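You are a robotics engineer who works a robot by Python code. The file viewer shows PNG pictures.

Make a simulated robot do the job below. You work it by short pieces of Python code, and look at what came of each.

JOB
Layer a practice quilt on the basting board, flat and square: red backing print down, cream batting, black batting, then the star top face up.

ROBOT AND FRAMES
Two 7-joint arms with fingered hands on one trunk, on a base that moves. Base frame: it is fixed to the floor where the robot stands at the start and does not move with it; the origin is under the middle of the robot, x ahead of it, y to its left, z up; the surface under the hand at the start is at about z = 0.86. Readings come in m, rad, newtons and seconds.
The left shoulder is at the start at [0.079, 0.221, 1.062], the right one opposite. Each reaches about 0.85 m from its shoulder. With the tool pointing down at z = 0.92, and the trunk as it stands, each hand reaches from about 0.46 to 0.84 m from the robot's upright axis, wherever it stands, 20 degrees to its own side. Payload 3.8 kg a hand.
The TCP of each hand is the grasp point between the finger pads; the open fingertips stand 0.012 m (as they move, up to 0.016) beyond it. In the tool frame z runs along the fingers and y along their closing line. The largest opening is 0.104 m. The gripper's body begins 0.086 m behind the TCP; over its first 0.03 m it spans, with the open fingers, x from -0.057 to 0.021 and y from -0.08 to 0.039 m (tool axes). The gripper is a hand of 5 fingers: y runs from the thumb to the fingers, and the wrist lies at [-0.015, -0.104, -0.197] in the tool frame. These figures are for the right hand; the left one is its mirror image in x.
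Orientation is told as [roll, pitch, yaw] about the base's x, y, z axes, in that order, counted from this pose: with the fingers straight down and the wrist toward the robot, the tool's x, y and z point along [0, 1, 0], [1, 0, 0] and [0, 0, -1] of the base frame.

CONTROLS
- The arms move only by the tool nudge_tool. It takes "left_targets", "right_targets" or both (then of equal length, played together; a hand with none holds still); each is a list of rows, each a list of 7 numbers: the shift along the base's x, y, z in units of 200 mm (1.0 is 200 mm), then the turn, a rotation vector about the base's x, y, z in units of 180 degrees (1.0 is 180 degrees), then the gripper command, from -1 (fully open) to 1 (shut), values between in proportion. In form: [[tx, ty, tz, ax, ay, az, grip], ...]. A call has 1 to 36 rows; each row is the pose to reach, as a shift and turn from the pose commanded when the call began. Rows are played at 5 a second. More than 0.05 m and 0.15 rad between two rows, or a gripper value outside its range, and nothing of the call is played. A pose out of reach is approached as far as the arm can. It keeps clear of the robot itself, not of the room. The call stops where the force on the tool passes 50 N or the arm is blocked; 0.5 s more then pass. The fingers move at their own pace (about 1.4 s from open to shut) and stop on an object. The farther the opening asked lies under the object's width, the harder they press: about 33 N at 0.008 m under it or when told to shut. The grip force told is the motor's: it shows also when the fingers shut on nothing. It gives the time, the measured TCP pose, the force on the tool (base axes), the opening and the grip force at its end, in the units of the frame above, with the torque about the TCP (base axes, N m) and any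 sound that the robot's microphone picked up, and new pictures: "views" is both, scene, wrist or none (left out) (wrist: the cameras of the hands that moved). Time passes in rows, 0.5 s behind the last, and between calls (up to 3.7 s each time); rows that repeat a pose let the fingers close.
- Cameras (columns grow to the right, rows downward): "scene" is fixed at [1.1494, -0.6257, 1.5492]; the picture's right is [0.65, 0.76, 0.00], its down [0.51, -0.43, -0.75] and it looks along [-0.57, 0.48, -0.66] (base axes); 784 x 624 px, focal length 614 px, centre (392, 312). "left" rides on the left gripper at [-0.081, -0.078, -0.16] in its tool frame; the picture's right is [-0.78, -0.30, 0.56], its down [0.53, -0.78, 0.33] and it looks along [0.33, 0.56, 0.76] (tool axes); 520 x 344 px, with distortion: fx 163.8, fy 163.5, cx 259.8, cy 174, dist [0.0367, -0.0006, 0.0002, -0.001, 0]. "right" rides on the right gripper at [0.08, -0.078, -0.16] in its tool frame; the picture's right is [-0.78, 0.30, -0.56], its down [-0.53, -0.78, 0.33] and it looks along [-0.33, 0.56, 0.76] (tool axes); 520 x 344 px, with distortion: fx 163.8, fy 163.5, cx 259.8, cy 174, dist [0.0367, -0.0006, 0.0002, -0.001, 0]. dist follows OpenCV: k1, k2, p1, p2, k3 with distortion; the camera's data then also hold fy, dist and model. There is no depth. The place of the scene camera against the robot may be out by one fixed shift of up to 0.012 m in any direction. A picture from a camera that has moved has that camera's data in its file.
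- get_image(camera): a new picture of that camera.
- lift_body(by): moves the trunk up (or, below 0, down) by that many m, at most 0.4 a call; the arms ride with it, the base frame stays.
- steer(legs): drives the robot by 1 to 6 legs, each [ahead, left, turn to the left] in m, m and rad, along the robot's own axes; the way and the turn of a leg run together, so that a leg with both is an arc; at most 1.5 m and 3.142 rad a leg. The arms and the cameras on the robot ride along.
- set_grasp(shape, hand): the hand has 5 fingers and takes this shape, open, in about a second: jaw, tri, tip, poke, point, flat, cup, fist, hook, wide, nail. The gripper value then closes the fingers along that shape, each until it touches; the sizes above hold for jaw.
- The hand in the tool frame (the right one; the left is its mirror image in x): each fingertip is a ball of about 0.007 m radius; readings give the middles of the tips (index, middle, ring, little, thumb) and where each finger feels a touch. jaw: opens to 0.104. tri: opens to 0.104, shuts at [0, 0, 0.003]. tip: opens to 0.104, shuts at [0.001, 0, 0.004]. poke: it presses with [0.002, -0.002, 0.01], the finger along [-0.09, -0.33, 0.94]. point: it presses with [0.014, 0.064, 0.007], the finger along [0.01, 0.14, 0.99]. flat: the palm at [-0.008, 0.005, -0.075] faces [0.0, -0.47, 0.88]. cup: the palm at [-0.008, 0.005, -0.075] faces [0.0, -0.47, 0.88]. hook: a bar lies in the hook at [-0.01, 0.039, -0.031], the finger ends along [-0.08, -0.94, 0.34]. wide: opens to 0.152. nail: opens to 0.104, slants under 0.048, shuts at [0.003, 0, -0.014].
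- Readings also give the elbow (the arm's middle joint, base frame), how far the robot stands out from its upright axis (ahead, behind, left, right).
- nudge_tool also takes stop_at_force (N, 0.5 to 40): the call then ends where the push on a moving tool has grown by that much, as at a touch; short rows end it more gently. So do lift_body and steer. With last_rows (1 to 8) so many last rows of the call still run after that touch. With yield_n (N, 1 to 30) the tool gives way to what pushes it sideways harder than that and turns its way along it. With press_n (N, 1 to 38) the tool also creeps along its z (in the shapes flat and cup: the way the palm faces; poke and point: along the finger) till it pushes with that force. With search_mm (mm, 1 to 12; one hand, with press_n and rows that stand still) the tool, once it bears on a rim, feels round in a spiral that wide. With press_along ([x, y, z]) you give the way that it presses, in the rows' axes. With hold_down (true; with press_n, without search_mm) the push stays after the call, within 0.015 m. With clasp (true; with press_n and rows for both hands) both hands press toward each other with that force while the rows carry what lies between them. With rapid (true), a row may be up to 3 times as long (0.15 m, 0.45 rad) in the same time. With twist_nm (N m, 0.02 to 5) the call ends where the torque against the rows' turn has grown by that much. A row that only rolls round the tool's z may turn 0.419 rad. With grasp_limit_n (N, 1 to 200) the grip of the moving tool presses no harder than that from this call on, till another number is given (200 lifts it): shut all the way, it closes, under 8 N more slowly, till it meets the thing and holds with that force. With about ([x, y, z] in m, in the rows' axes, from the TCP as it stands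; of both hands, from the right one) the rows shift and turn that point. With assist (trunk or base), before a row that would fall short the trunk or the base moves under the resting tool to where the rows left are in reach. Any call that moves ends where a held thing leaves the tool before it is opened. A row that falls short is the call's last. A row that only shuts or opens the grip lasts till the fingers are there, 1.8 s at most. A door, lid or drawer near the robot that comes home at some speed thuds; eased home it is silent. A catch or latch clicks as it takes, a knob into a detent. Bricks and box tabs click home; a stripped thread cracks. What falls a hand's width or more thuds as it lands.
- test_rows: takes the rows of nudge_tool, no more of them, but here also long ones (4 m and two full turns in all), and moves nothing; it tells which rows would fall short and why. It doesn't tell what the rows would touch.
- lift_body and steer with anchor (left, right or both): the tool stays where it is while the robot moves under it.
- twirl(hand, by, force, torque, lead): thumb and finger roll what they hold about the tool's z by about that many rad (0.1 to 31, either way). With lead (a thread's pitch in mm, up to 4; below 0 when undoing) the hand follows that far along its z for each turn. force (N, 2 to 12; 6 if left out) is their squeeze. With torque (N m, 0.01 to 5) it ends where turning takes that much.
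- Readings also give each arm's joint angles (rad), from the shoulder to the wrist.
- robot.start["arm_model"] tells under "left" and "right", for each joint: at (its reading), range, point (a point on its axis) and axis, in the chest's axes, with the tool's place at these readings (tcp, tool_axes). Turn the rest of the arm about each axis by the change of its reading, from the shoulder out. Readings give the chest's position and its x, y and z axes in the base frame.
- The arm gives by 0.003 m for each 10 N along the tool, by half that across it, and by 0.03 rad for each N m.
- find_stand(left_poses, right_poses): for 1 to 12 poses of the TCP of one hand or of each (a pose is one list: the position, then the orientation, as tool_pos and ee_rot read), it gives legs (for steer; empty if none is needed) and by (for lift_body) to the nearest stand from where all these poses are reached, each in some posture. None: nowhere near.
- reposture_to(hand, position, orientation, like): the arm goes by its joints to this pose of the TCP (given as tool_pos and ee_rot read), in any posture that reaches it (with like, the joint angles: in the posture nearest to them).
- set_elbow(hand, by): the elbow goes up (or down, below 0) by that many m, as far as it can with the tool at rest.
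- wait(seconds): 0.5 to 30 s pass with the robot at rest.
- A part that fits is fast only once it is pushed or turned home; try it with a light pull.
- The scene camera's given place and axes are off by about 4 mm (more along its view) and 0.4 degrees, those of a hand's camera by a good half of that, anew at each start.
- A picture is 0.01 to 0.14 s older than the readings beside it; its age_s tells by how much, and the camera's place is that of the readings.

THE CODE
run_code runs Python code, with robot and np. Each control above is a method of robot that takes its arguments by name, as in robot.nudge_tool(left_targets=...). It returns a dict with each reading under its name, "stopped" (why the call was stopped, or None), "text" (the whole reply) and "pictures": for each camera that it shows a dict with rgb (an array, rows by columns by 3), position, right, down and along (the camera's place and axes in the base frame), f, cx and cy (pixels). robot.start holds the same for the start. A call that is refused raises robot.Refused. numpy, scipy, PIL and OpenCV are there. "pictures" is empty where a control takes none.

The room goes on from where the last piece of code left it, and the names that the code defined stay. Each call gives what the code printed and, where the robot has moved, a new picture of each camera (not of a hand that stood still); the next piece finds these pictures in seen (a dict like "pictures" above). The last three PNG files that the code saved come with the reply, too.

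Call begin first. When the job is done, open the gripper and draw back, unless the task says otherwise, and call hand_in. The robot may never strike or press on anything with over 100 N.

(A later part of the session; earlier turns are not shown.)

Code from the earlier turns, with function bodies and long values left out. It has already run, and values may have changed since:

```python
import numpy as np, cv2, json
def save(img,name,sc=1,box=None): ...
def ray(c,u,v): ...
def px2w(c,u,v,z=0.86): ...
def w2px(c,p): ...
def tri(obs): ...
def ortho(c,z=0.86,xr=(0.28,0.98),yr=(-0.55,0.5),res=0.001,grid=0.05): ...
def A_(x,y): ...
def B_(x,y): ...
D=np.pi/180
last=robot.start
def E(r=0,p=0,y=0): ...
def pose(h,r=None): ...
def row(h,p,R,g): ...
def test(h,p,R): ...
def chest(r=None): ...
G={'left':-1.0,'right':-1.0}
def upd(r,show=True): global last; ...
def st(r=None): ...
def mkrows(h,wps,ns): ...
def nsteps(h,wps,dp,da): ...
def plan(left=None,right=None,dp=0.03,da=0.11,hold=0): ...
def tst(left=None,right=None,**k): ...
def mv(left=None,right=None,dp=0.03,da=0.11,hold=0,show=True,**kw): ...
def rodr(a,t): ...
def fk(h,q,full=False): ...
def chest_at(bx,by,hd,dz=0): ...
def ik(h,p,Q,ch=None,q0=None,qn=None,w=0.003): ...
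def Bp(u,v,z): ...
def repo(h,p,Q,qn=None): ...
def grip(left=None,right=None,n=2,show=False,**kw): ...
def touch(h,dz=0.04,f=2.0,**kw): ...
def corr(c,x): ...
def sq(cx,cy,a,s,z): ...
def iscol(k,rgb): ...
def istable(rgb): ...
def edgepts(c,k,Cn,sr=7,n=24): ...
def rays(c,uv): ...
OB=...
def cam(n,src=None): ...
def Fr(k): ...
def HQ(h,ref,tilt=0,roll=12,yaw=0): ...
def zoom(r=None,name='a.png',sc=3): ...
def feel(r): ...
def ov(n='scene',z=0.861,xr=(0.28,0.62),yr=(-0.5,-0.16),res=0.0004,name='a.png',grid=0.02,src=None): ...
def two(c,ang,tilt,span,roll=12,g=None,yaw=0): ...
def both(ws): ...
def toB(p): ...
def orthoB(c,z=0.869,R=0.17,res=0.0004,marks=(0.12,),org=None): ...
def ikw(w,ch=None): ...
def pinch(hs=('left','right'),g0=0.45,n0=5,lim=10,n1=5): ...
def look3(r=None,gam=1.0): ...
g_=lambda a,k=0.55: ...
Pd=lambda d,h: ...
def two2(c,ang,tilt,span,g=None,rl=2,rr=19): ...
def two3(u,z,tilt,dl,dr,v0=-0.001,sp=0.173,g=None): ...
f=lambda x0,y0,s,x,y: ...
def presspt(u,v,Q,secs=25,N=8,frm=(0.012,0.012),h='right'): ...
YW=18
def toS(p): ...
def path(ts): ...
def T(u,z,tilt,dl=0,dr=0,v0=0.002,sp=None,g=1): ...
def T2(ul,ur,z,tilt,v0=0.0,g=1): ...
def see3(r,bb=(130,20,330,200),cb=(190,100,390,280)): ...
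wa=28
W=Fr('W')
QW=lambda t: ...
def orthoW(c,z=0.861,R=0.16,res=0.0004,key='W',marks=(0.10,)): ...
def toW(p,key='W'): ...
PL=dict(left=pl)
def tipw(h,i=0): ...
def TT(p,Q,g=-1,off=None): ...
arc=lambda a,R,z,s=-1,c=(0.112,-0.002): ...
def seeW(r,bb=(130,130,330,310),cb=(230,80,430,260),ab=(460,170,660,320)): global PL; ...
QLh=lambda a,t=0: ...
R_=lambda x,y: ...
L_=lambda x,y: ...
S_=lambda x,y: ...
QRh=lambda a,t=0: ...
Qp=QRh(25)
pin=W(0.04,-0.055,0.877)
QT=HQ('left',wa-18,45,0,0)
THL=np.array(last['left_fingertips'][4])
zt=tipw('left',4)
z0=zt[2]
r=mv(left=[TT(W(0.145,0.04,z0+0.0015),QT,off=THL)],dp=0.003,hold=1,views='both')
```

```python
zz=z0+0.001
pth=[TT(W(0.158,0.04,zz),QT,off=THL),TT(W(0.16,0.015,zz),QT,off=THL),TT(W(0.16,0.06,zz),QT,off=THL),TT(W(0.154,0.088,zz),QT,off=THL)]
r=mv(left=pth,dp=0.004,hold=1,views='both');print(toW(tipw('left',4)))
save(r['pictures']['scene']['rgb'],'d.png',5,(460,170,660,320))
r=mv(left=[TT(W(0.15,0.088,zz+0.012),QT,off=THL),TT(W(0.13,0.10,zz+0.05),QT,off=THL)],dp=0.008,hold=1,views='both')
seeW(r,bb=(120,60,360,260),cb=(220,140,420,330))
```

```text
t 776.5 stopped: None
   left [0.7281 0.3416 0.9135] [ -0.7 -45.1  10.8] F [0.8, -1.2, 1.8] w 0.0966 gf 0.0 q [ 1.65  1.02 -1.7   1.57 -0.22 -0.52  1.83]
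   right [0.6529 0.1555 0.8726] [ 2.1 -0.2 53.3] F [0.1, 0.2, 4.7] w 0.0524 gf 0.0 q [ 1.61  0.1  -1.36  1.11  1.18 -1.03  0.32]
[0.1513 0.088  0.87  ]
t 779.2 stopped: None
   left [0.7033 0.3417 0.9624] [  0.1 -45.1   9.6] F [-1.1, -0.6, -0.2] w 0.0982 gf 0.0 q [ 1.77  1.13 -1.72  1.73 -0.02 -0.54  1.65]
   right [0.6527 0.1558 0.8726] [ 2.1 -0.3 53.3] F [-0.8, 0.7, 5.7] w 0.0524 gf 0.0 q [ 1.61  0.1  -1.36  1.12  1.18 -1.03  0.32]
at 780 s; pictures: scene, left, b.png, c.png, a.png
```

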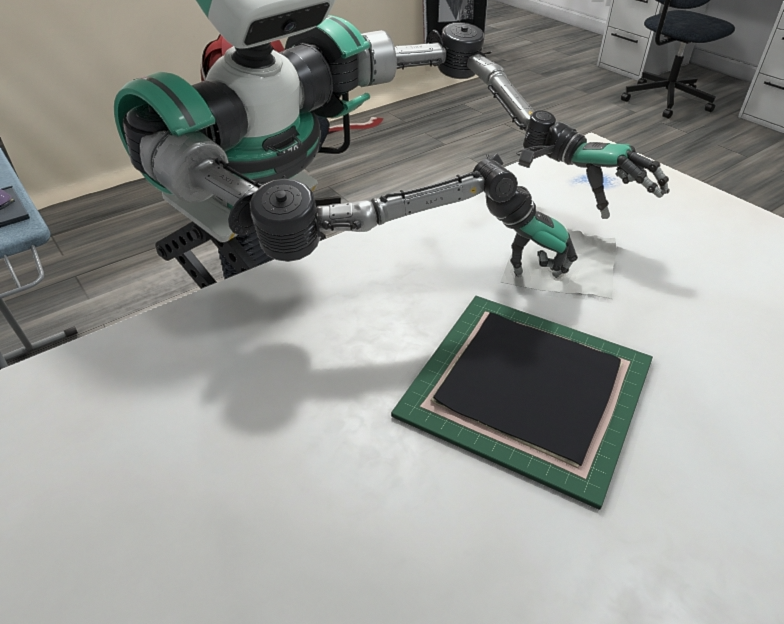

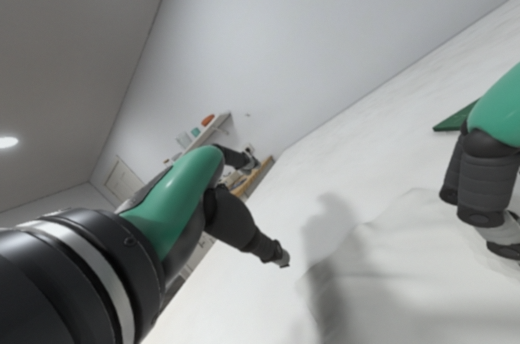

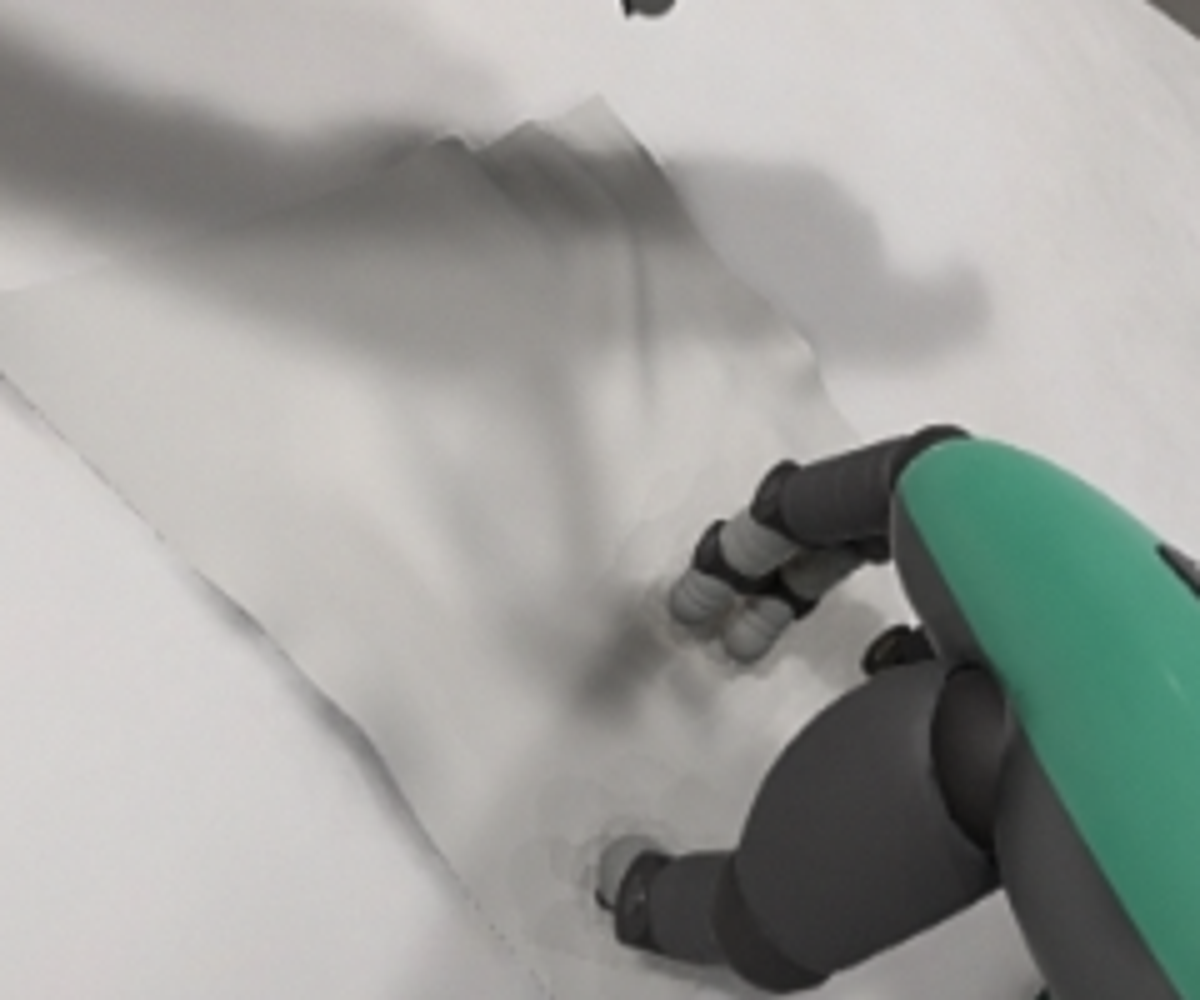

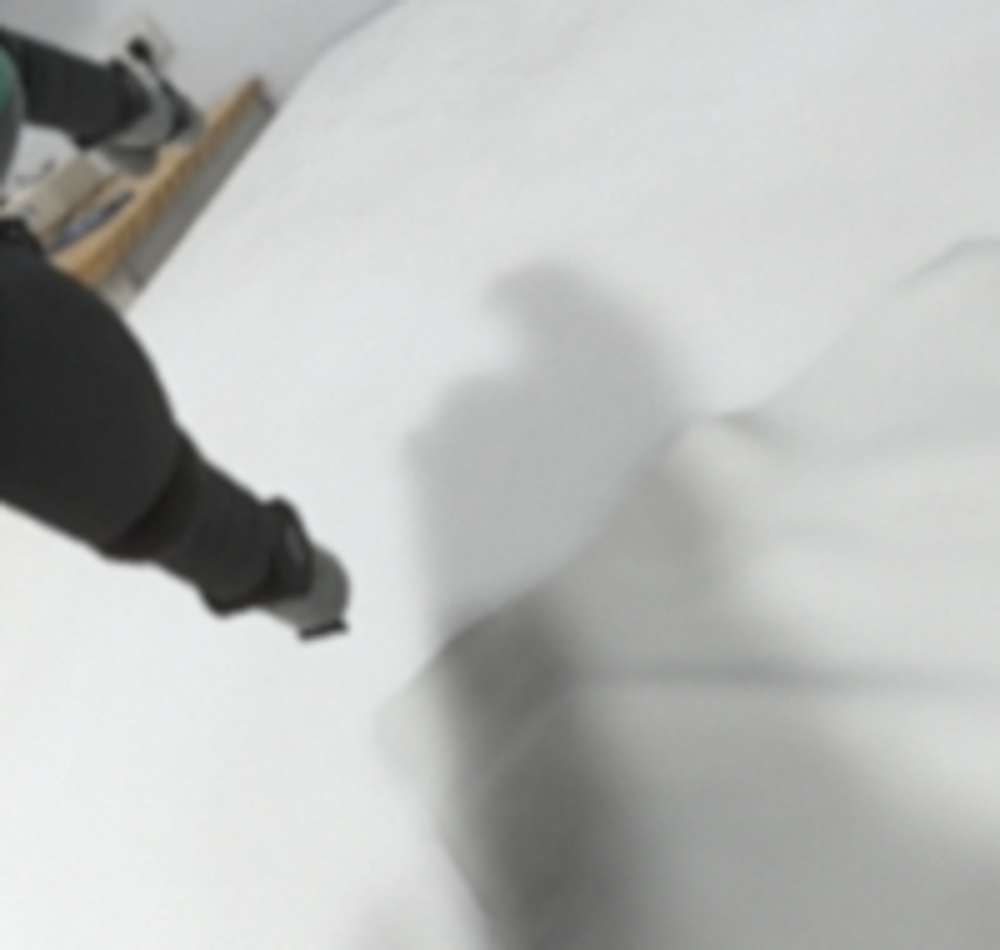

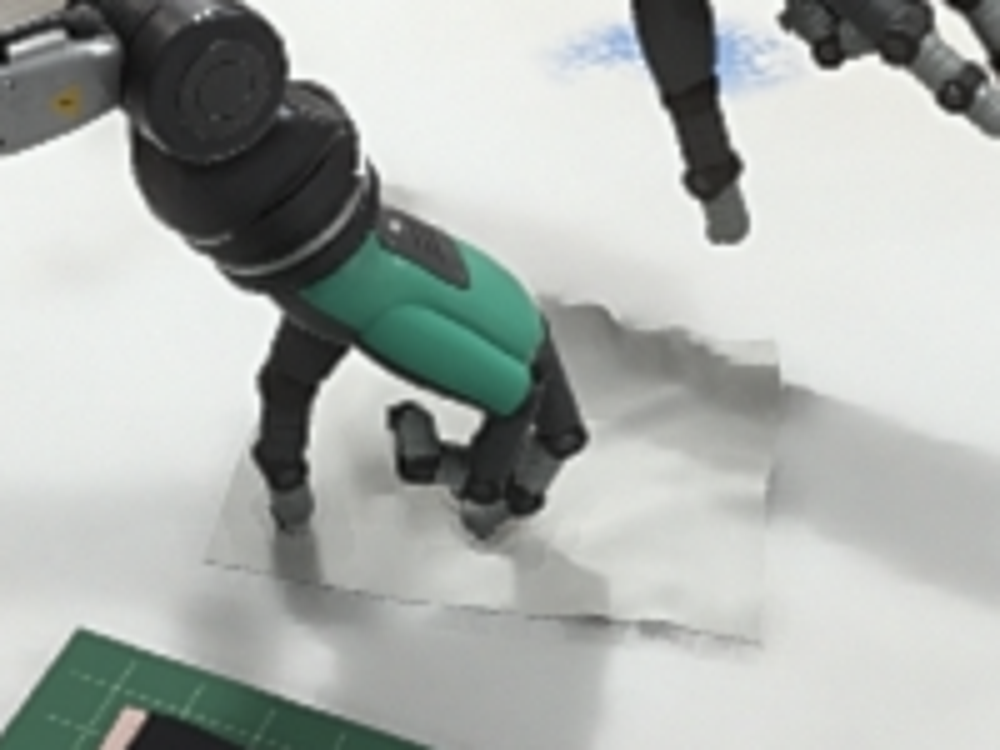

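```python
p,Q=pose('right')
r=mv(right=[(p+[0,0,0.02],Q,0),(W(0.07,-0.17,0.97),HQ('right',wa,0,2,10),0.42)],dp=0.015,show=False)
r=mv(left=[(W(0.12,0.16,0.98),HQ('left',wa,10,2,10),0.42)],hold=1,views='both')
seeW(r,bb=(0,60,260,280),cb=(250,80,490,300))
def enh(im,lo=2,hi=99.5):
    im=np.asarray(im).astype(float);g=im.mean(2);m=g>90
    a,b=np.percentile(g[m],[lo,hi]);return np.clip((im-a)/(b-a),0,1)*255
save(enh(orthoW(cam('left',PL),z=0.862,R=0.2,res=0.00045)),'c.png')
```

```text
t 786.6 stopped: None
   left [0.6253 0.3823 0.9807] [  0.4 -10.1  17.6] F [0.5, 0.0, -1.0] w 0.0369 gf 0.9 q [ 2.17  1.15 -1.86  1.65  1.22 -0.96  0.72]
   right [0.7385 0.0666 0.9667] [ 2.1  0.5 38. ] F [0.4, -0.2, 0.5] w 0.03 gf 0.0 q [ 1.75  0.2  -1.25  1.01  1.19 -1.21  0.36]
at 787 s; pictures: scene, right, left, b.png, a.png, c.png
```

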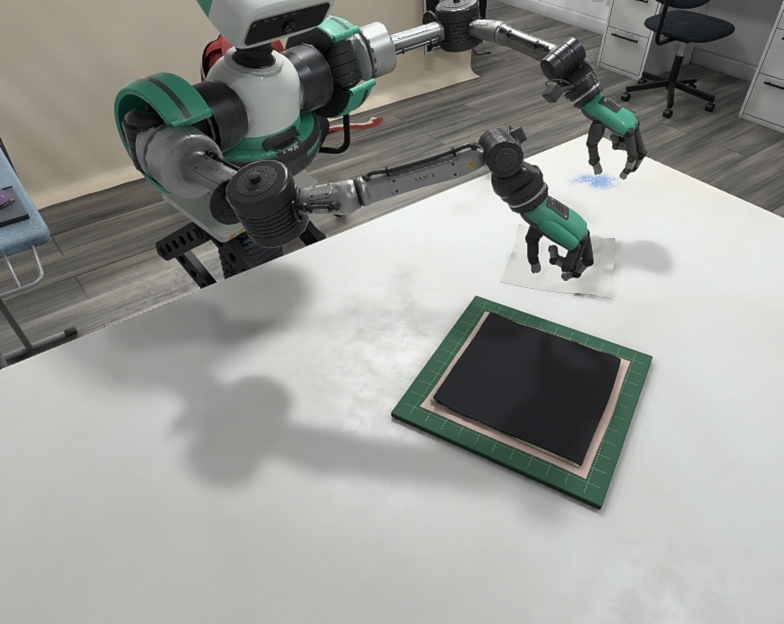

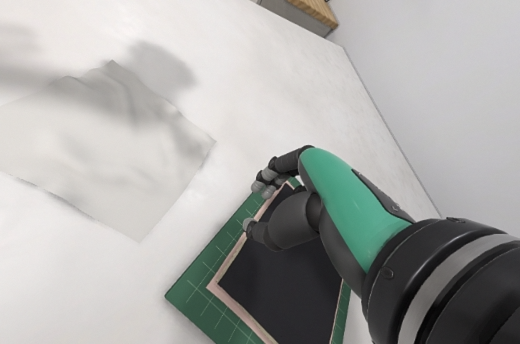

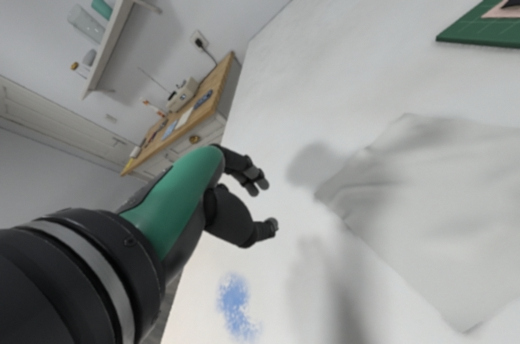

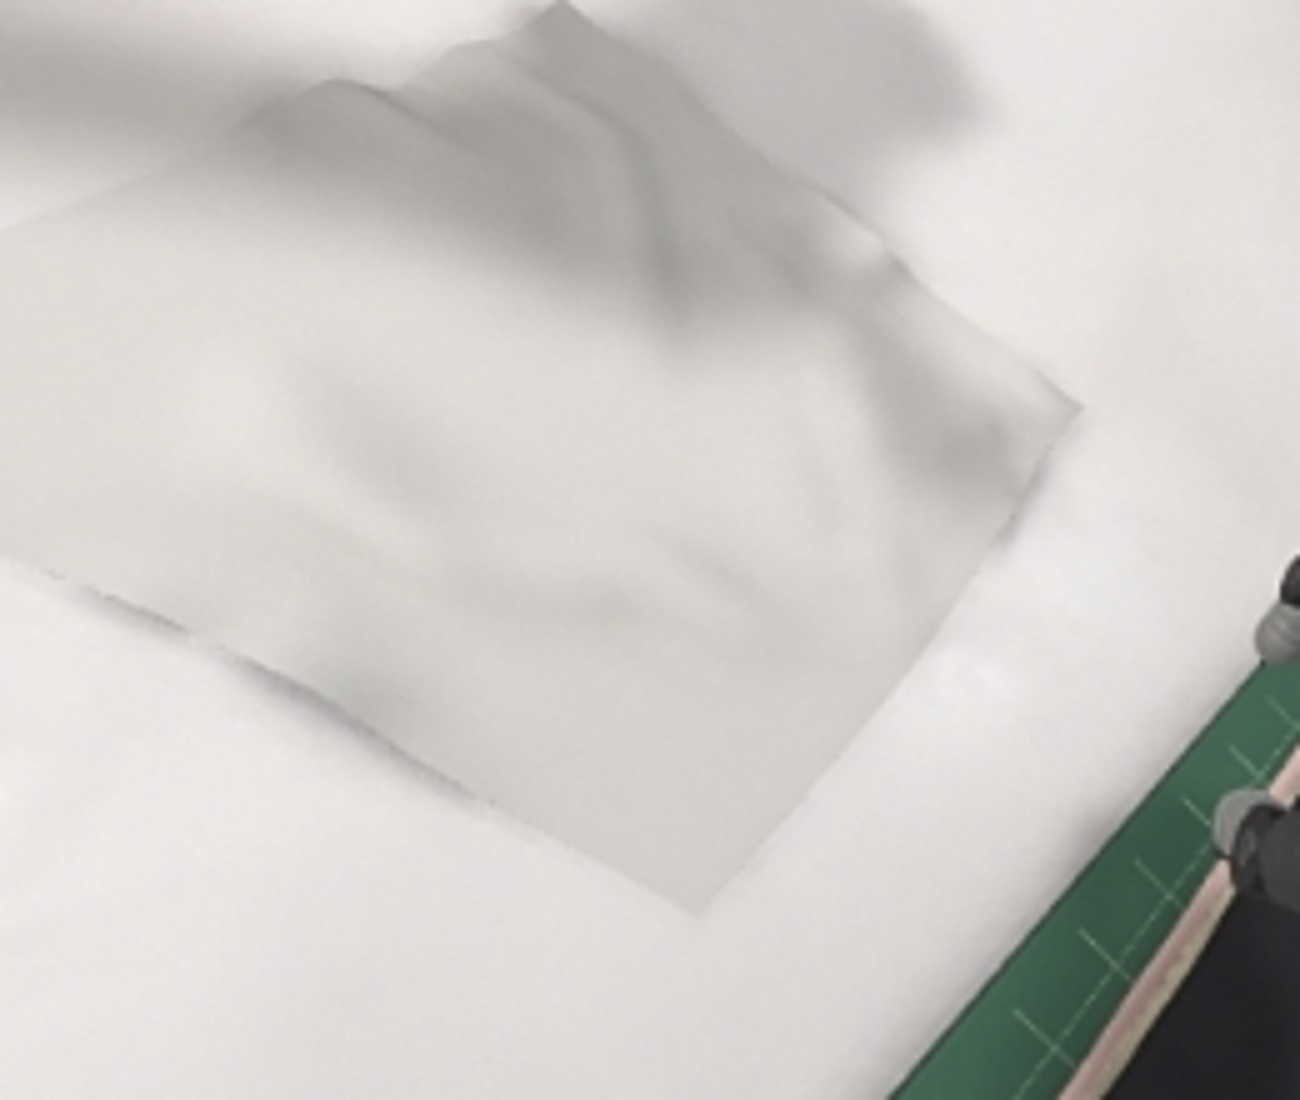

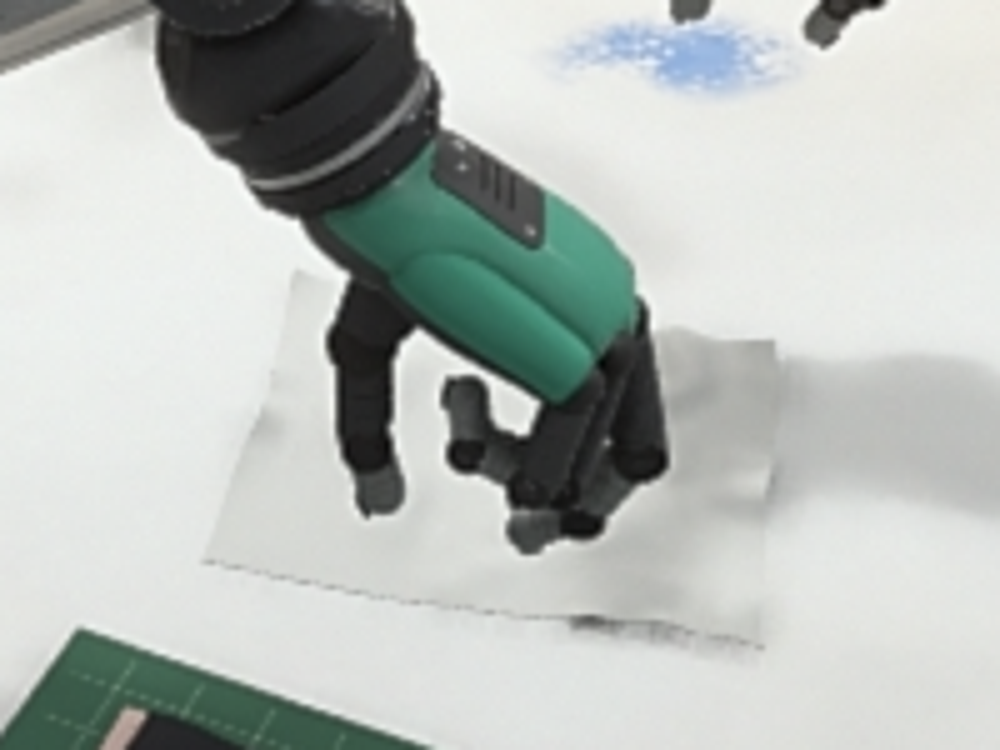

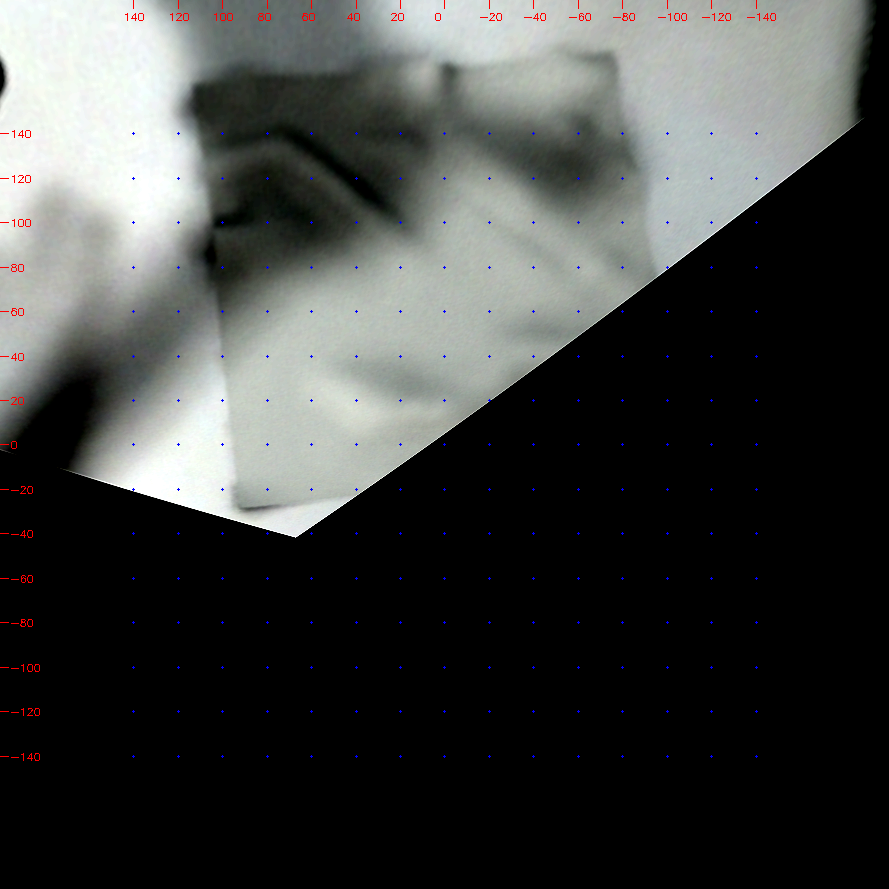

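```python
def stretch(h,c,Q,g0,g1,secs=20,N=4,z=0.877):
    c=np.array([c[0],c[1],z])
    r=mv(**{h:[(c+[0,0,0.045],Q,g0)]},dp=0.025,hold=2,show=False)
    r=mv(**{h:[(c+[0,0,0.012],Q,g0)]},dp=0.012,hold=1,show=False)
    r=mv(**{h:[(c,Q,g0)]},dp=0.004,hold=1,show=False)
    r=grip(**{h:g0},n=6,press_n=N,press_along=[0,0,-1])
    rows=[[0,0,0,0,0,0,float(g)] for g in np.linspace(g0,g1,5)[1:]]+[[0,0,0,0,0,0,float(g1)]]*3
    r=upd(robot.nudge_tool(**{h+'_targets':rows},press_n=N,press_along=[0,0,-1],hold_down=True),False);G[h]=g1
    print(r['stopped'],r[h+'_wrist_force'],r[h+'_grip_width'],pose(h)[0])
    if secs: r=upd(robot.wait(seconds=secs),False)
    return r
def rise(h,dz=0.05,**kw):
    p,Q=pose(h)
    return mv(**{h:[(p+[0,0,0.008],Q,None),(p+[0,0,dz],Q,None)]},dp=0.006,hold=1,show=False,**kw)
r=stretch('left',W(0.108,0.09,0),QLh(6),-0.4,-0.75,secs=0)
seeW(r,bb=(0,20,200,180),cb=(200,130,440,330))
```

```text
None [1.1, 0.2, 4.0] 0.0911 [0.649  0.3139 0.8724]
at 794 s; pictures: scene, left, b.png, c.png, a.png
```

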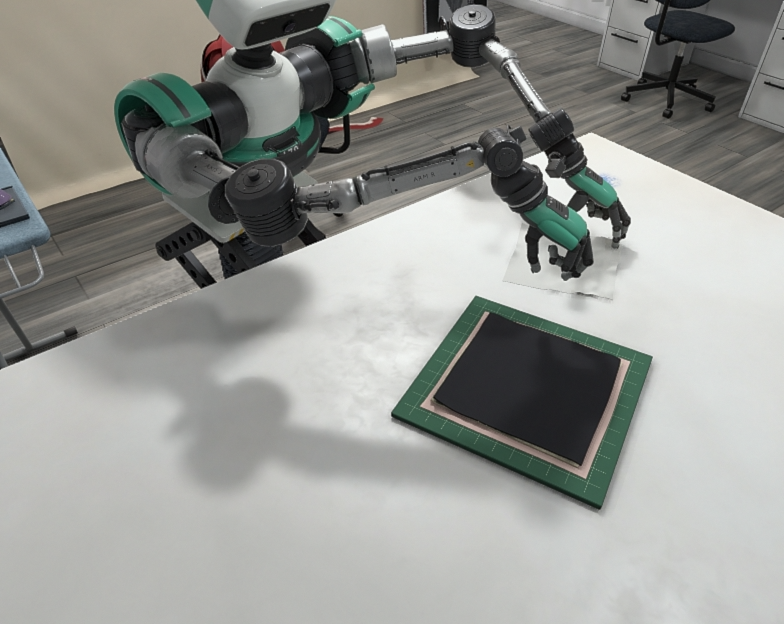

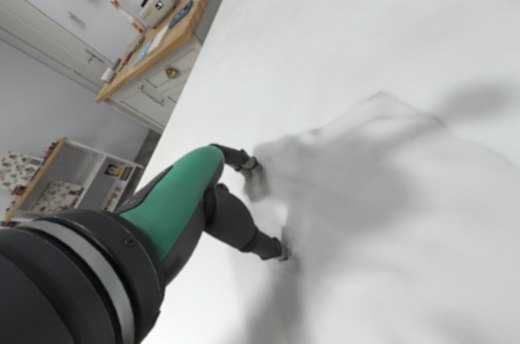

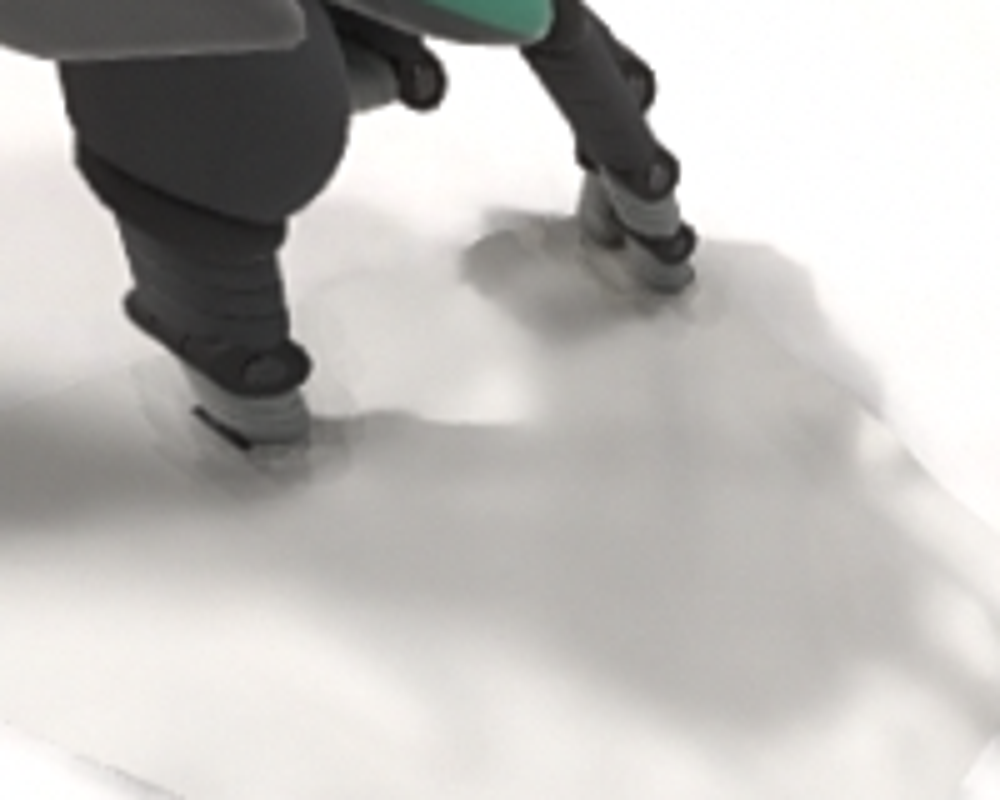

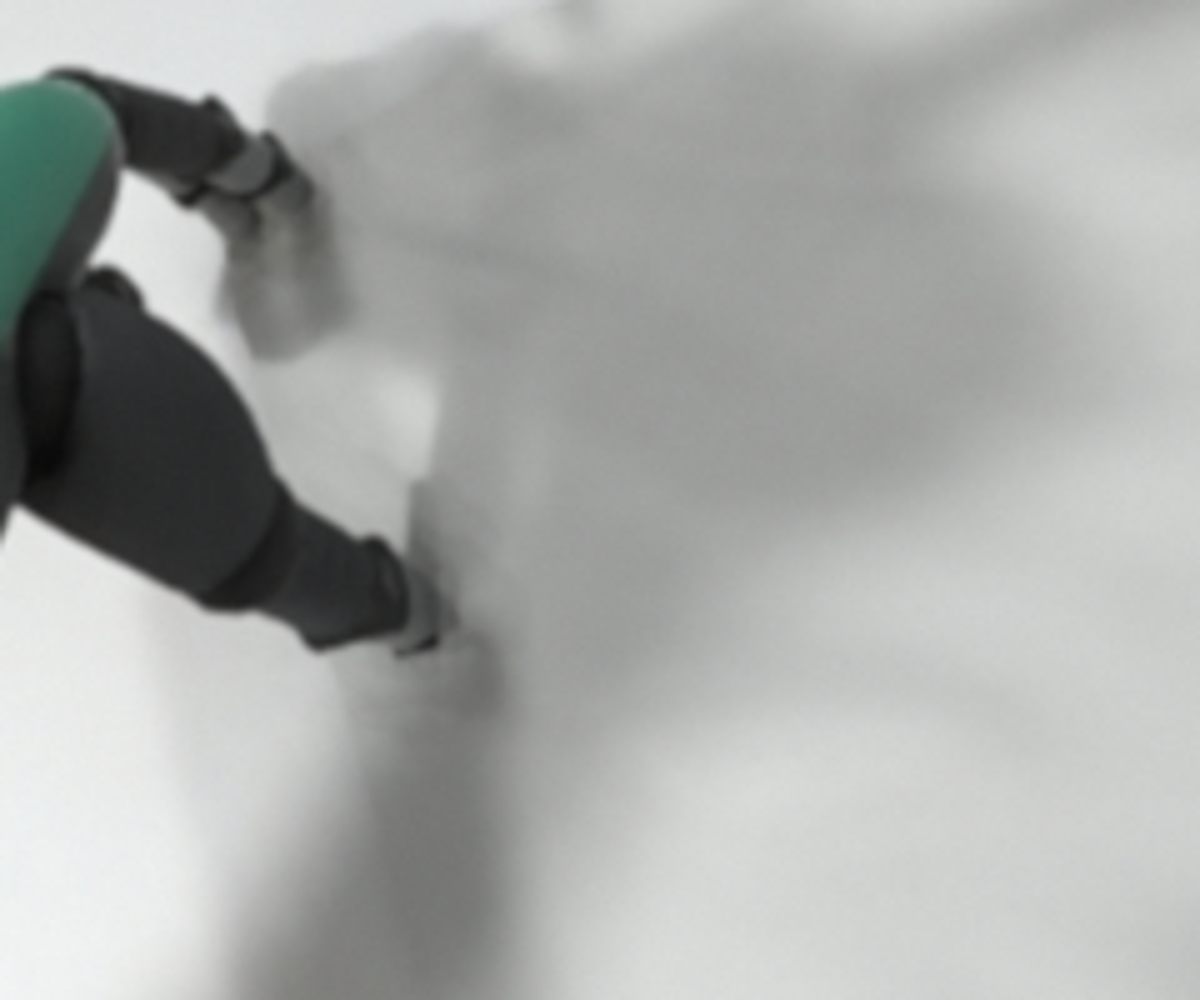

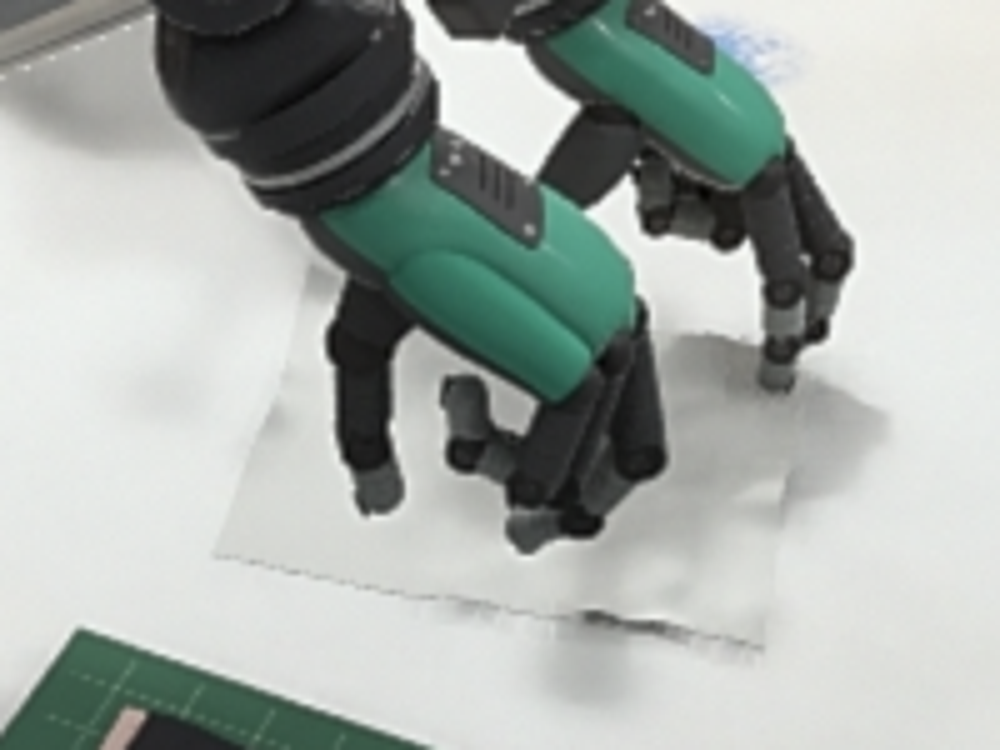

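```python
r=upd(robot.wait(seconds=30),False)
r=rise('left',0.04)
r=mv(left=[(W(0.10,0.18,0.97),HQ('left',wa,0,2,10),0.42)],hold=1,show=False)
r=mv(right=[(W(0.06,-0.22,0.96),HQ('right',wa,10,2,10),0.42)],hold=1,views='both')
seeW(r,bb=(0,60,260,280),cb=(250,80,490,300))
save(enh(orthoW(cam('left',PL),z=0.862,R=0.2,res=0.00045)),'c.png')
```

```text
t 828.9 stopped: None
   left [0.5972 0.3915 0.9698] [-1.9  0.  17.7] F [-0.8, 0.8, 0.3] w 0.0292 gf 0.0 q [ 2.2   1.15 -1.87  1.57  1.43 -1.08  0.57]
   right [0.7517 0.0195 0.9605] [ 0.5 -9.9 37.6] F [-0.4, 0.5, -0.3] w 0.03 gf 0.0 q [ 1.68  0.46 -1.26  1.34  1.09 -1.05  0.46]
at 829 s; pictures: scene, right, left, b.png, a.png, c.png
```

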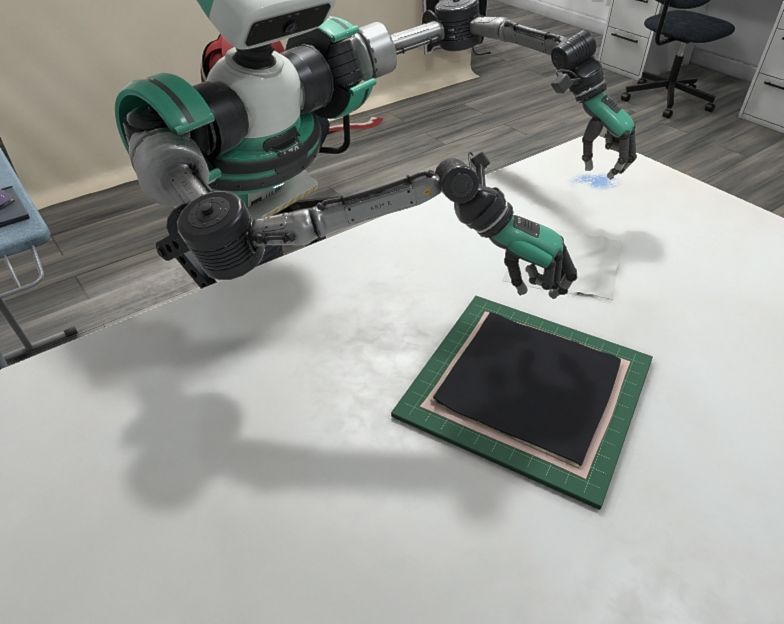

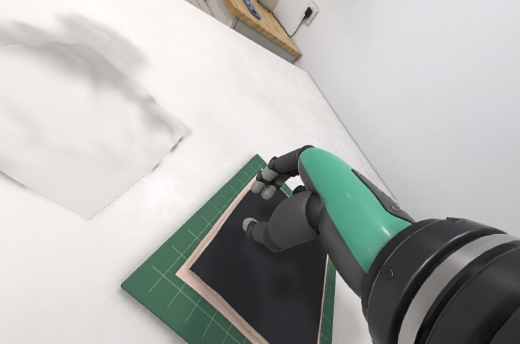

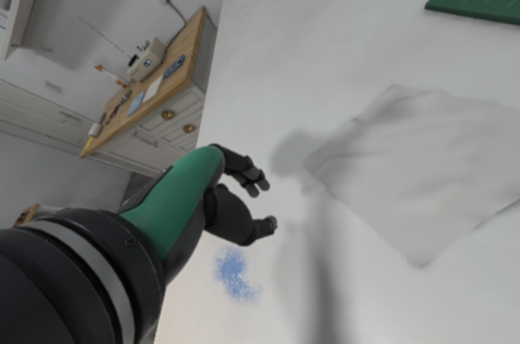

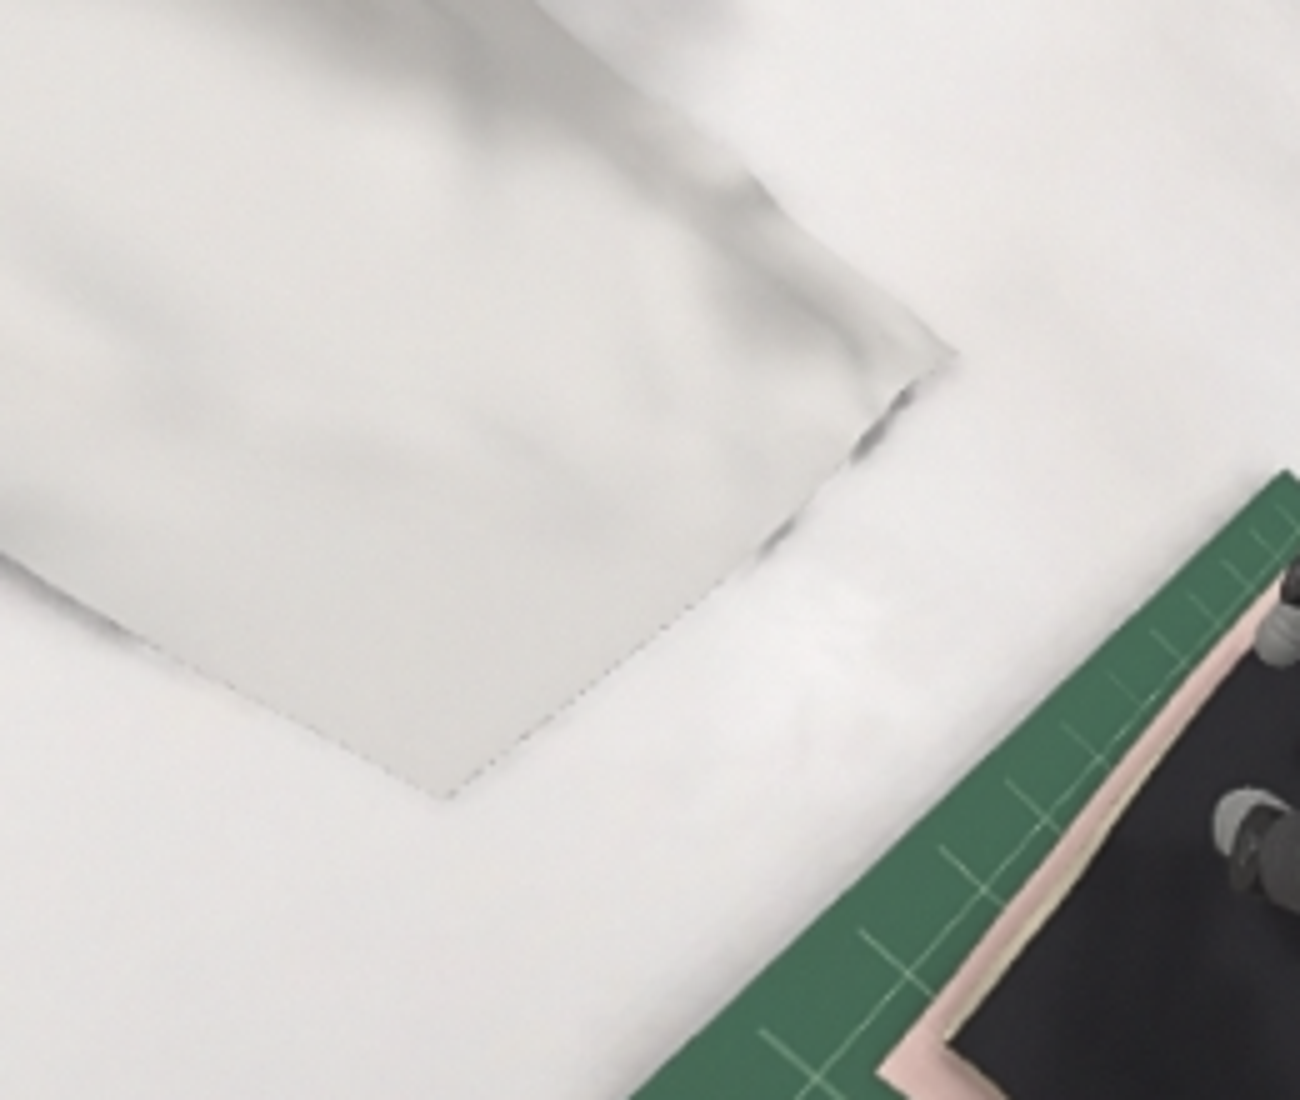

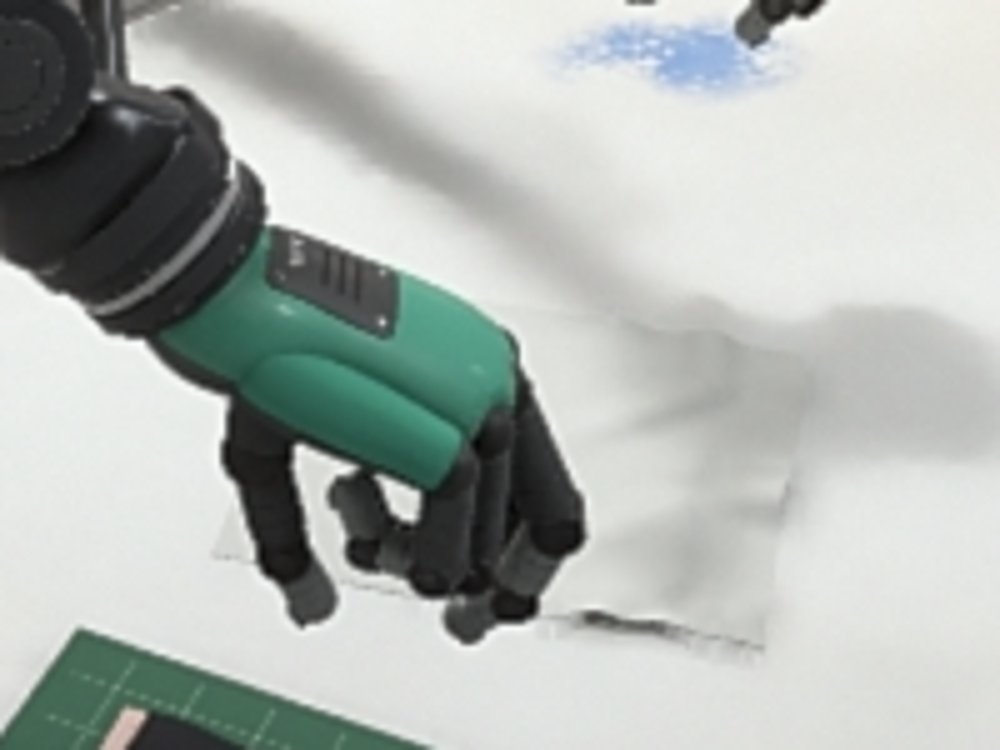

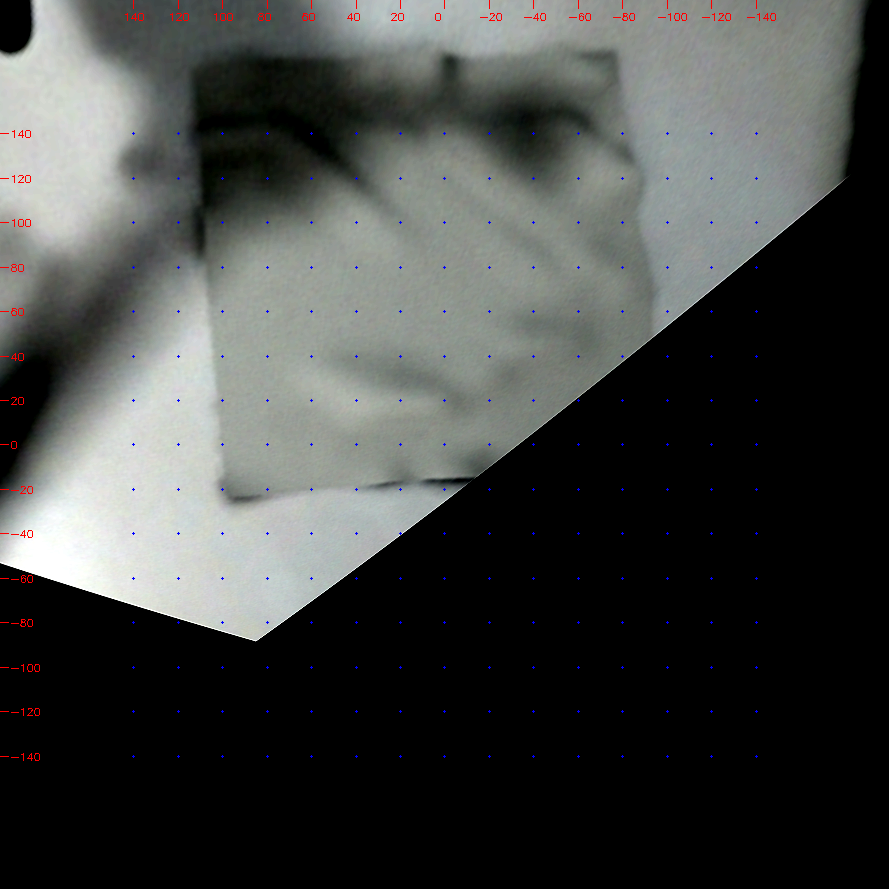

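```python
print(tst(right=[(W(0.115,-0.068,0.92),QRh(6),-0.5),(W(0.115,-0.068,0.873),QRh(6),-0.5)]))
cs=cam('scene',PL);cr=cam('right',PL);cl=cam('left',PL)
print(toW(px2w(cr,445/5,800/5+60,0.861)),toW(px2w(cr,958/5,352/5+60,0.863)))
OB['X']=[*W(0.08,0.012,0)[:2],(wa+3)*D];X=Fr('X')
for du in (0,-0.03,-0.06):
    print(du,tst(**both([two(X(0.07+du,0,0.93),wa+3,0,0.158,2,0.42,YW),two(X(0.07+du,0,0.873),wa+3,0,0.158,2,0.42,YW),two(X(0.0+du,0,1.09),wa+3,35,0.149,2,1,YW)]),dp=0.04,da=0.2))
```

```text
every row is in reach
[-0.0149 -0.097   0.861 ] [ 0.1765 -0.0776  0.863 ]
0 right hand would fall short: row 4, 5, 6, 7, 8 (row 4: the arm is stretched; short by 0.013 m and 0.017 rad; another posture of the arm reaches the last pose; with assist the robot looks for a place from which the rows are in reach)
-0.03 right hand would fall short: row 5, 6, 7 (row 5: the arm is stretched; short by 0.015 m and 0.017 rad; another posture of the arm reaches the last pose; with assist the robot looks for a place from which the rows are in reach)
-0.06 every row is in reach
at 829 s; pictures: scene
```

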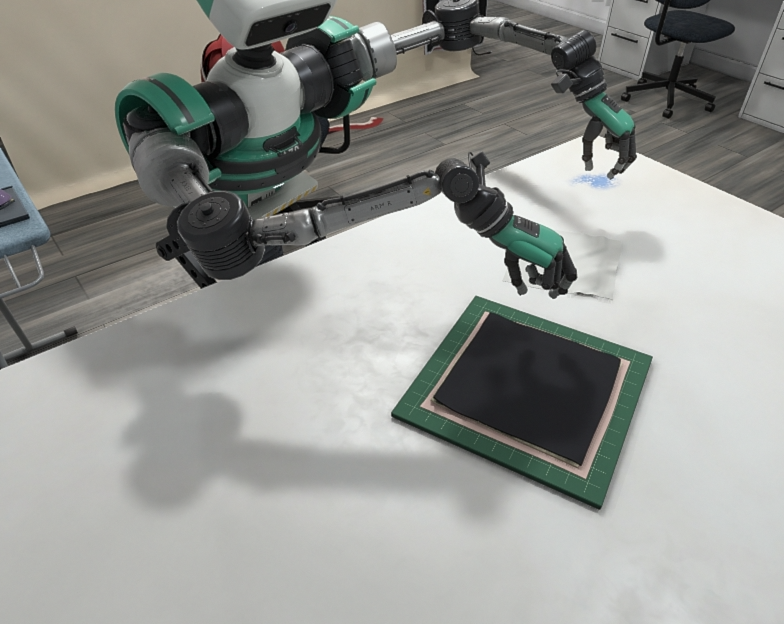

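```python
xa=wa+4
r=mv(**both([two(X(-0.062,-0.002,0.925),xa,0,0.15,2,0.42,YW)]),dp=0.025,hold=1,show=False)
r=mv(**both([two(X(-0.062,-0.002,0.888),xa,0,0.15,2,0.42,YW)]),dp=0.012,hold=1,show=False)
r=mv(**both([two(X(-0.062,-0.002,0.876),xa,0,0.15,2,0.42,YW)]),dp=0.004,hold=1,show=False)
r=grip(0.42,0.42,n=6,press_n=2.5,press_along=[0,0,-1],show=True)
u_=(X(1,0,0)-X(0,0,0));v_=(X(0,1,0)-X(0,0,0))
n=18
L=[[*((-0.09*u_+0.002*v_)*(i+1)/n/0.2),0,0,0,0.42] for i in range(n)];Rr=[[*((-0.09*u_-0.002*v_)*(i+1)/n/0.2),0,0,0,0.42] for i in range(n)]
r=upd(robot.nudge_tool(left_targets=L+L[-1:]*2,right_targets=Rr+Rr[-1:]*2,press_n=2.5,press_along=[0,0,-1],hold_down=True,views='both'))
seeW(r,bb=(60,40,320,260),cb=(200,40,460,260),ab=(420,150,640,310))
```

```text
t 834.8 stopped: None
   left [0.5681 0.2635 0.8722] [-2.   0.1 13.9] F [-0.1, 0.9, 2.9] w 0.0293 gf 0.1 q [ 2.12  1.13 -2.    1.96  1.12 -0.98  1.04]
   right [0.6478 0.1358 0.872 ] [ 1.8  0.3 50.1] F [0.4, 0.4, 3.8] w 0.0296 gf 0.0 q [ 1.62  0.18 -1.37  1.24  1.13 -1.07  0.44]
t 839.4 stopped: None
   left [0.4899 0.2188 0.8718] [-1.9 -0.3 14.3] F [1.9, -0.4, 2.2] w 0.0306 gf 0.0 q [ 2.12  1.29 -1.97  2.31  0.98 -1.13  1.22]
   right [0.573  0.0872 0.8725] [ 1.9  0.3 50. ] F [0.7, 0.5, 3.5] w 0.0327 gf 0.0 q [ 1.57  0.41 -1.37  1.72  1.02 -1.17  0.68]
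at 839 s; pictures: scene, right, left, b.png, c.png, a.png
```

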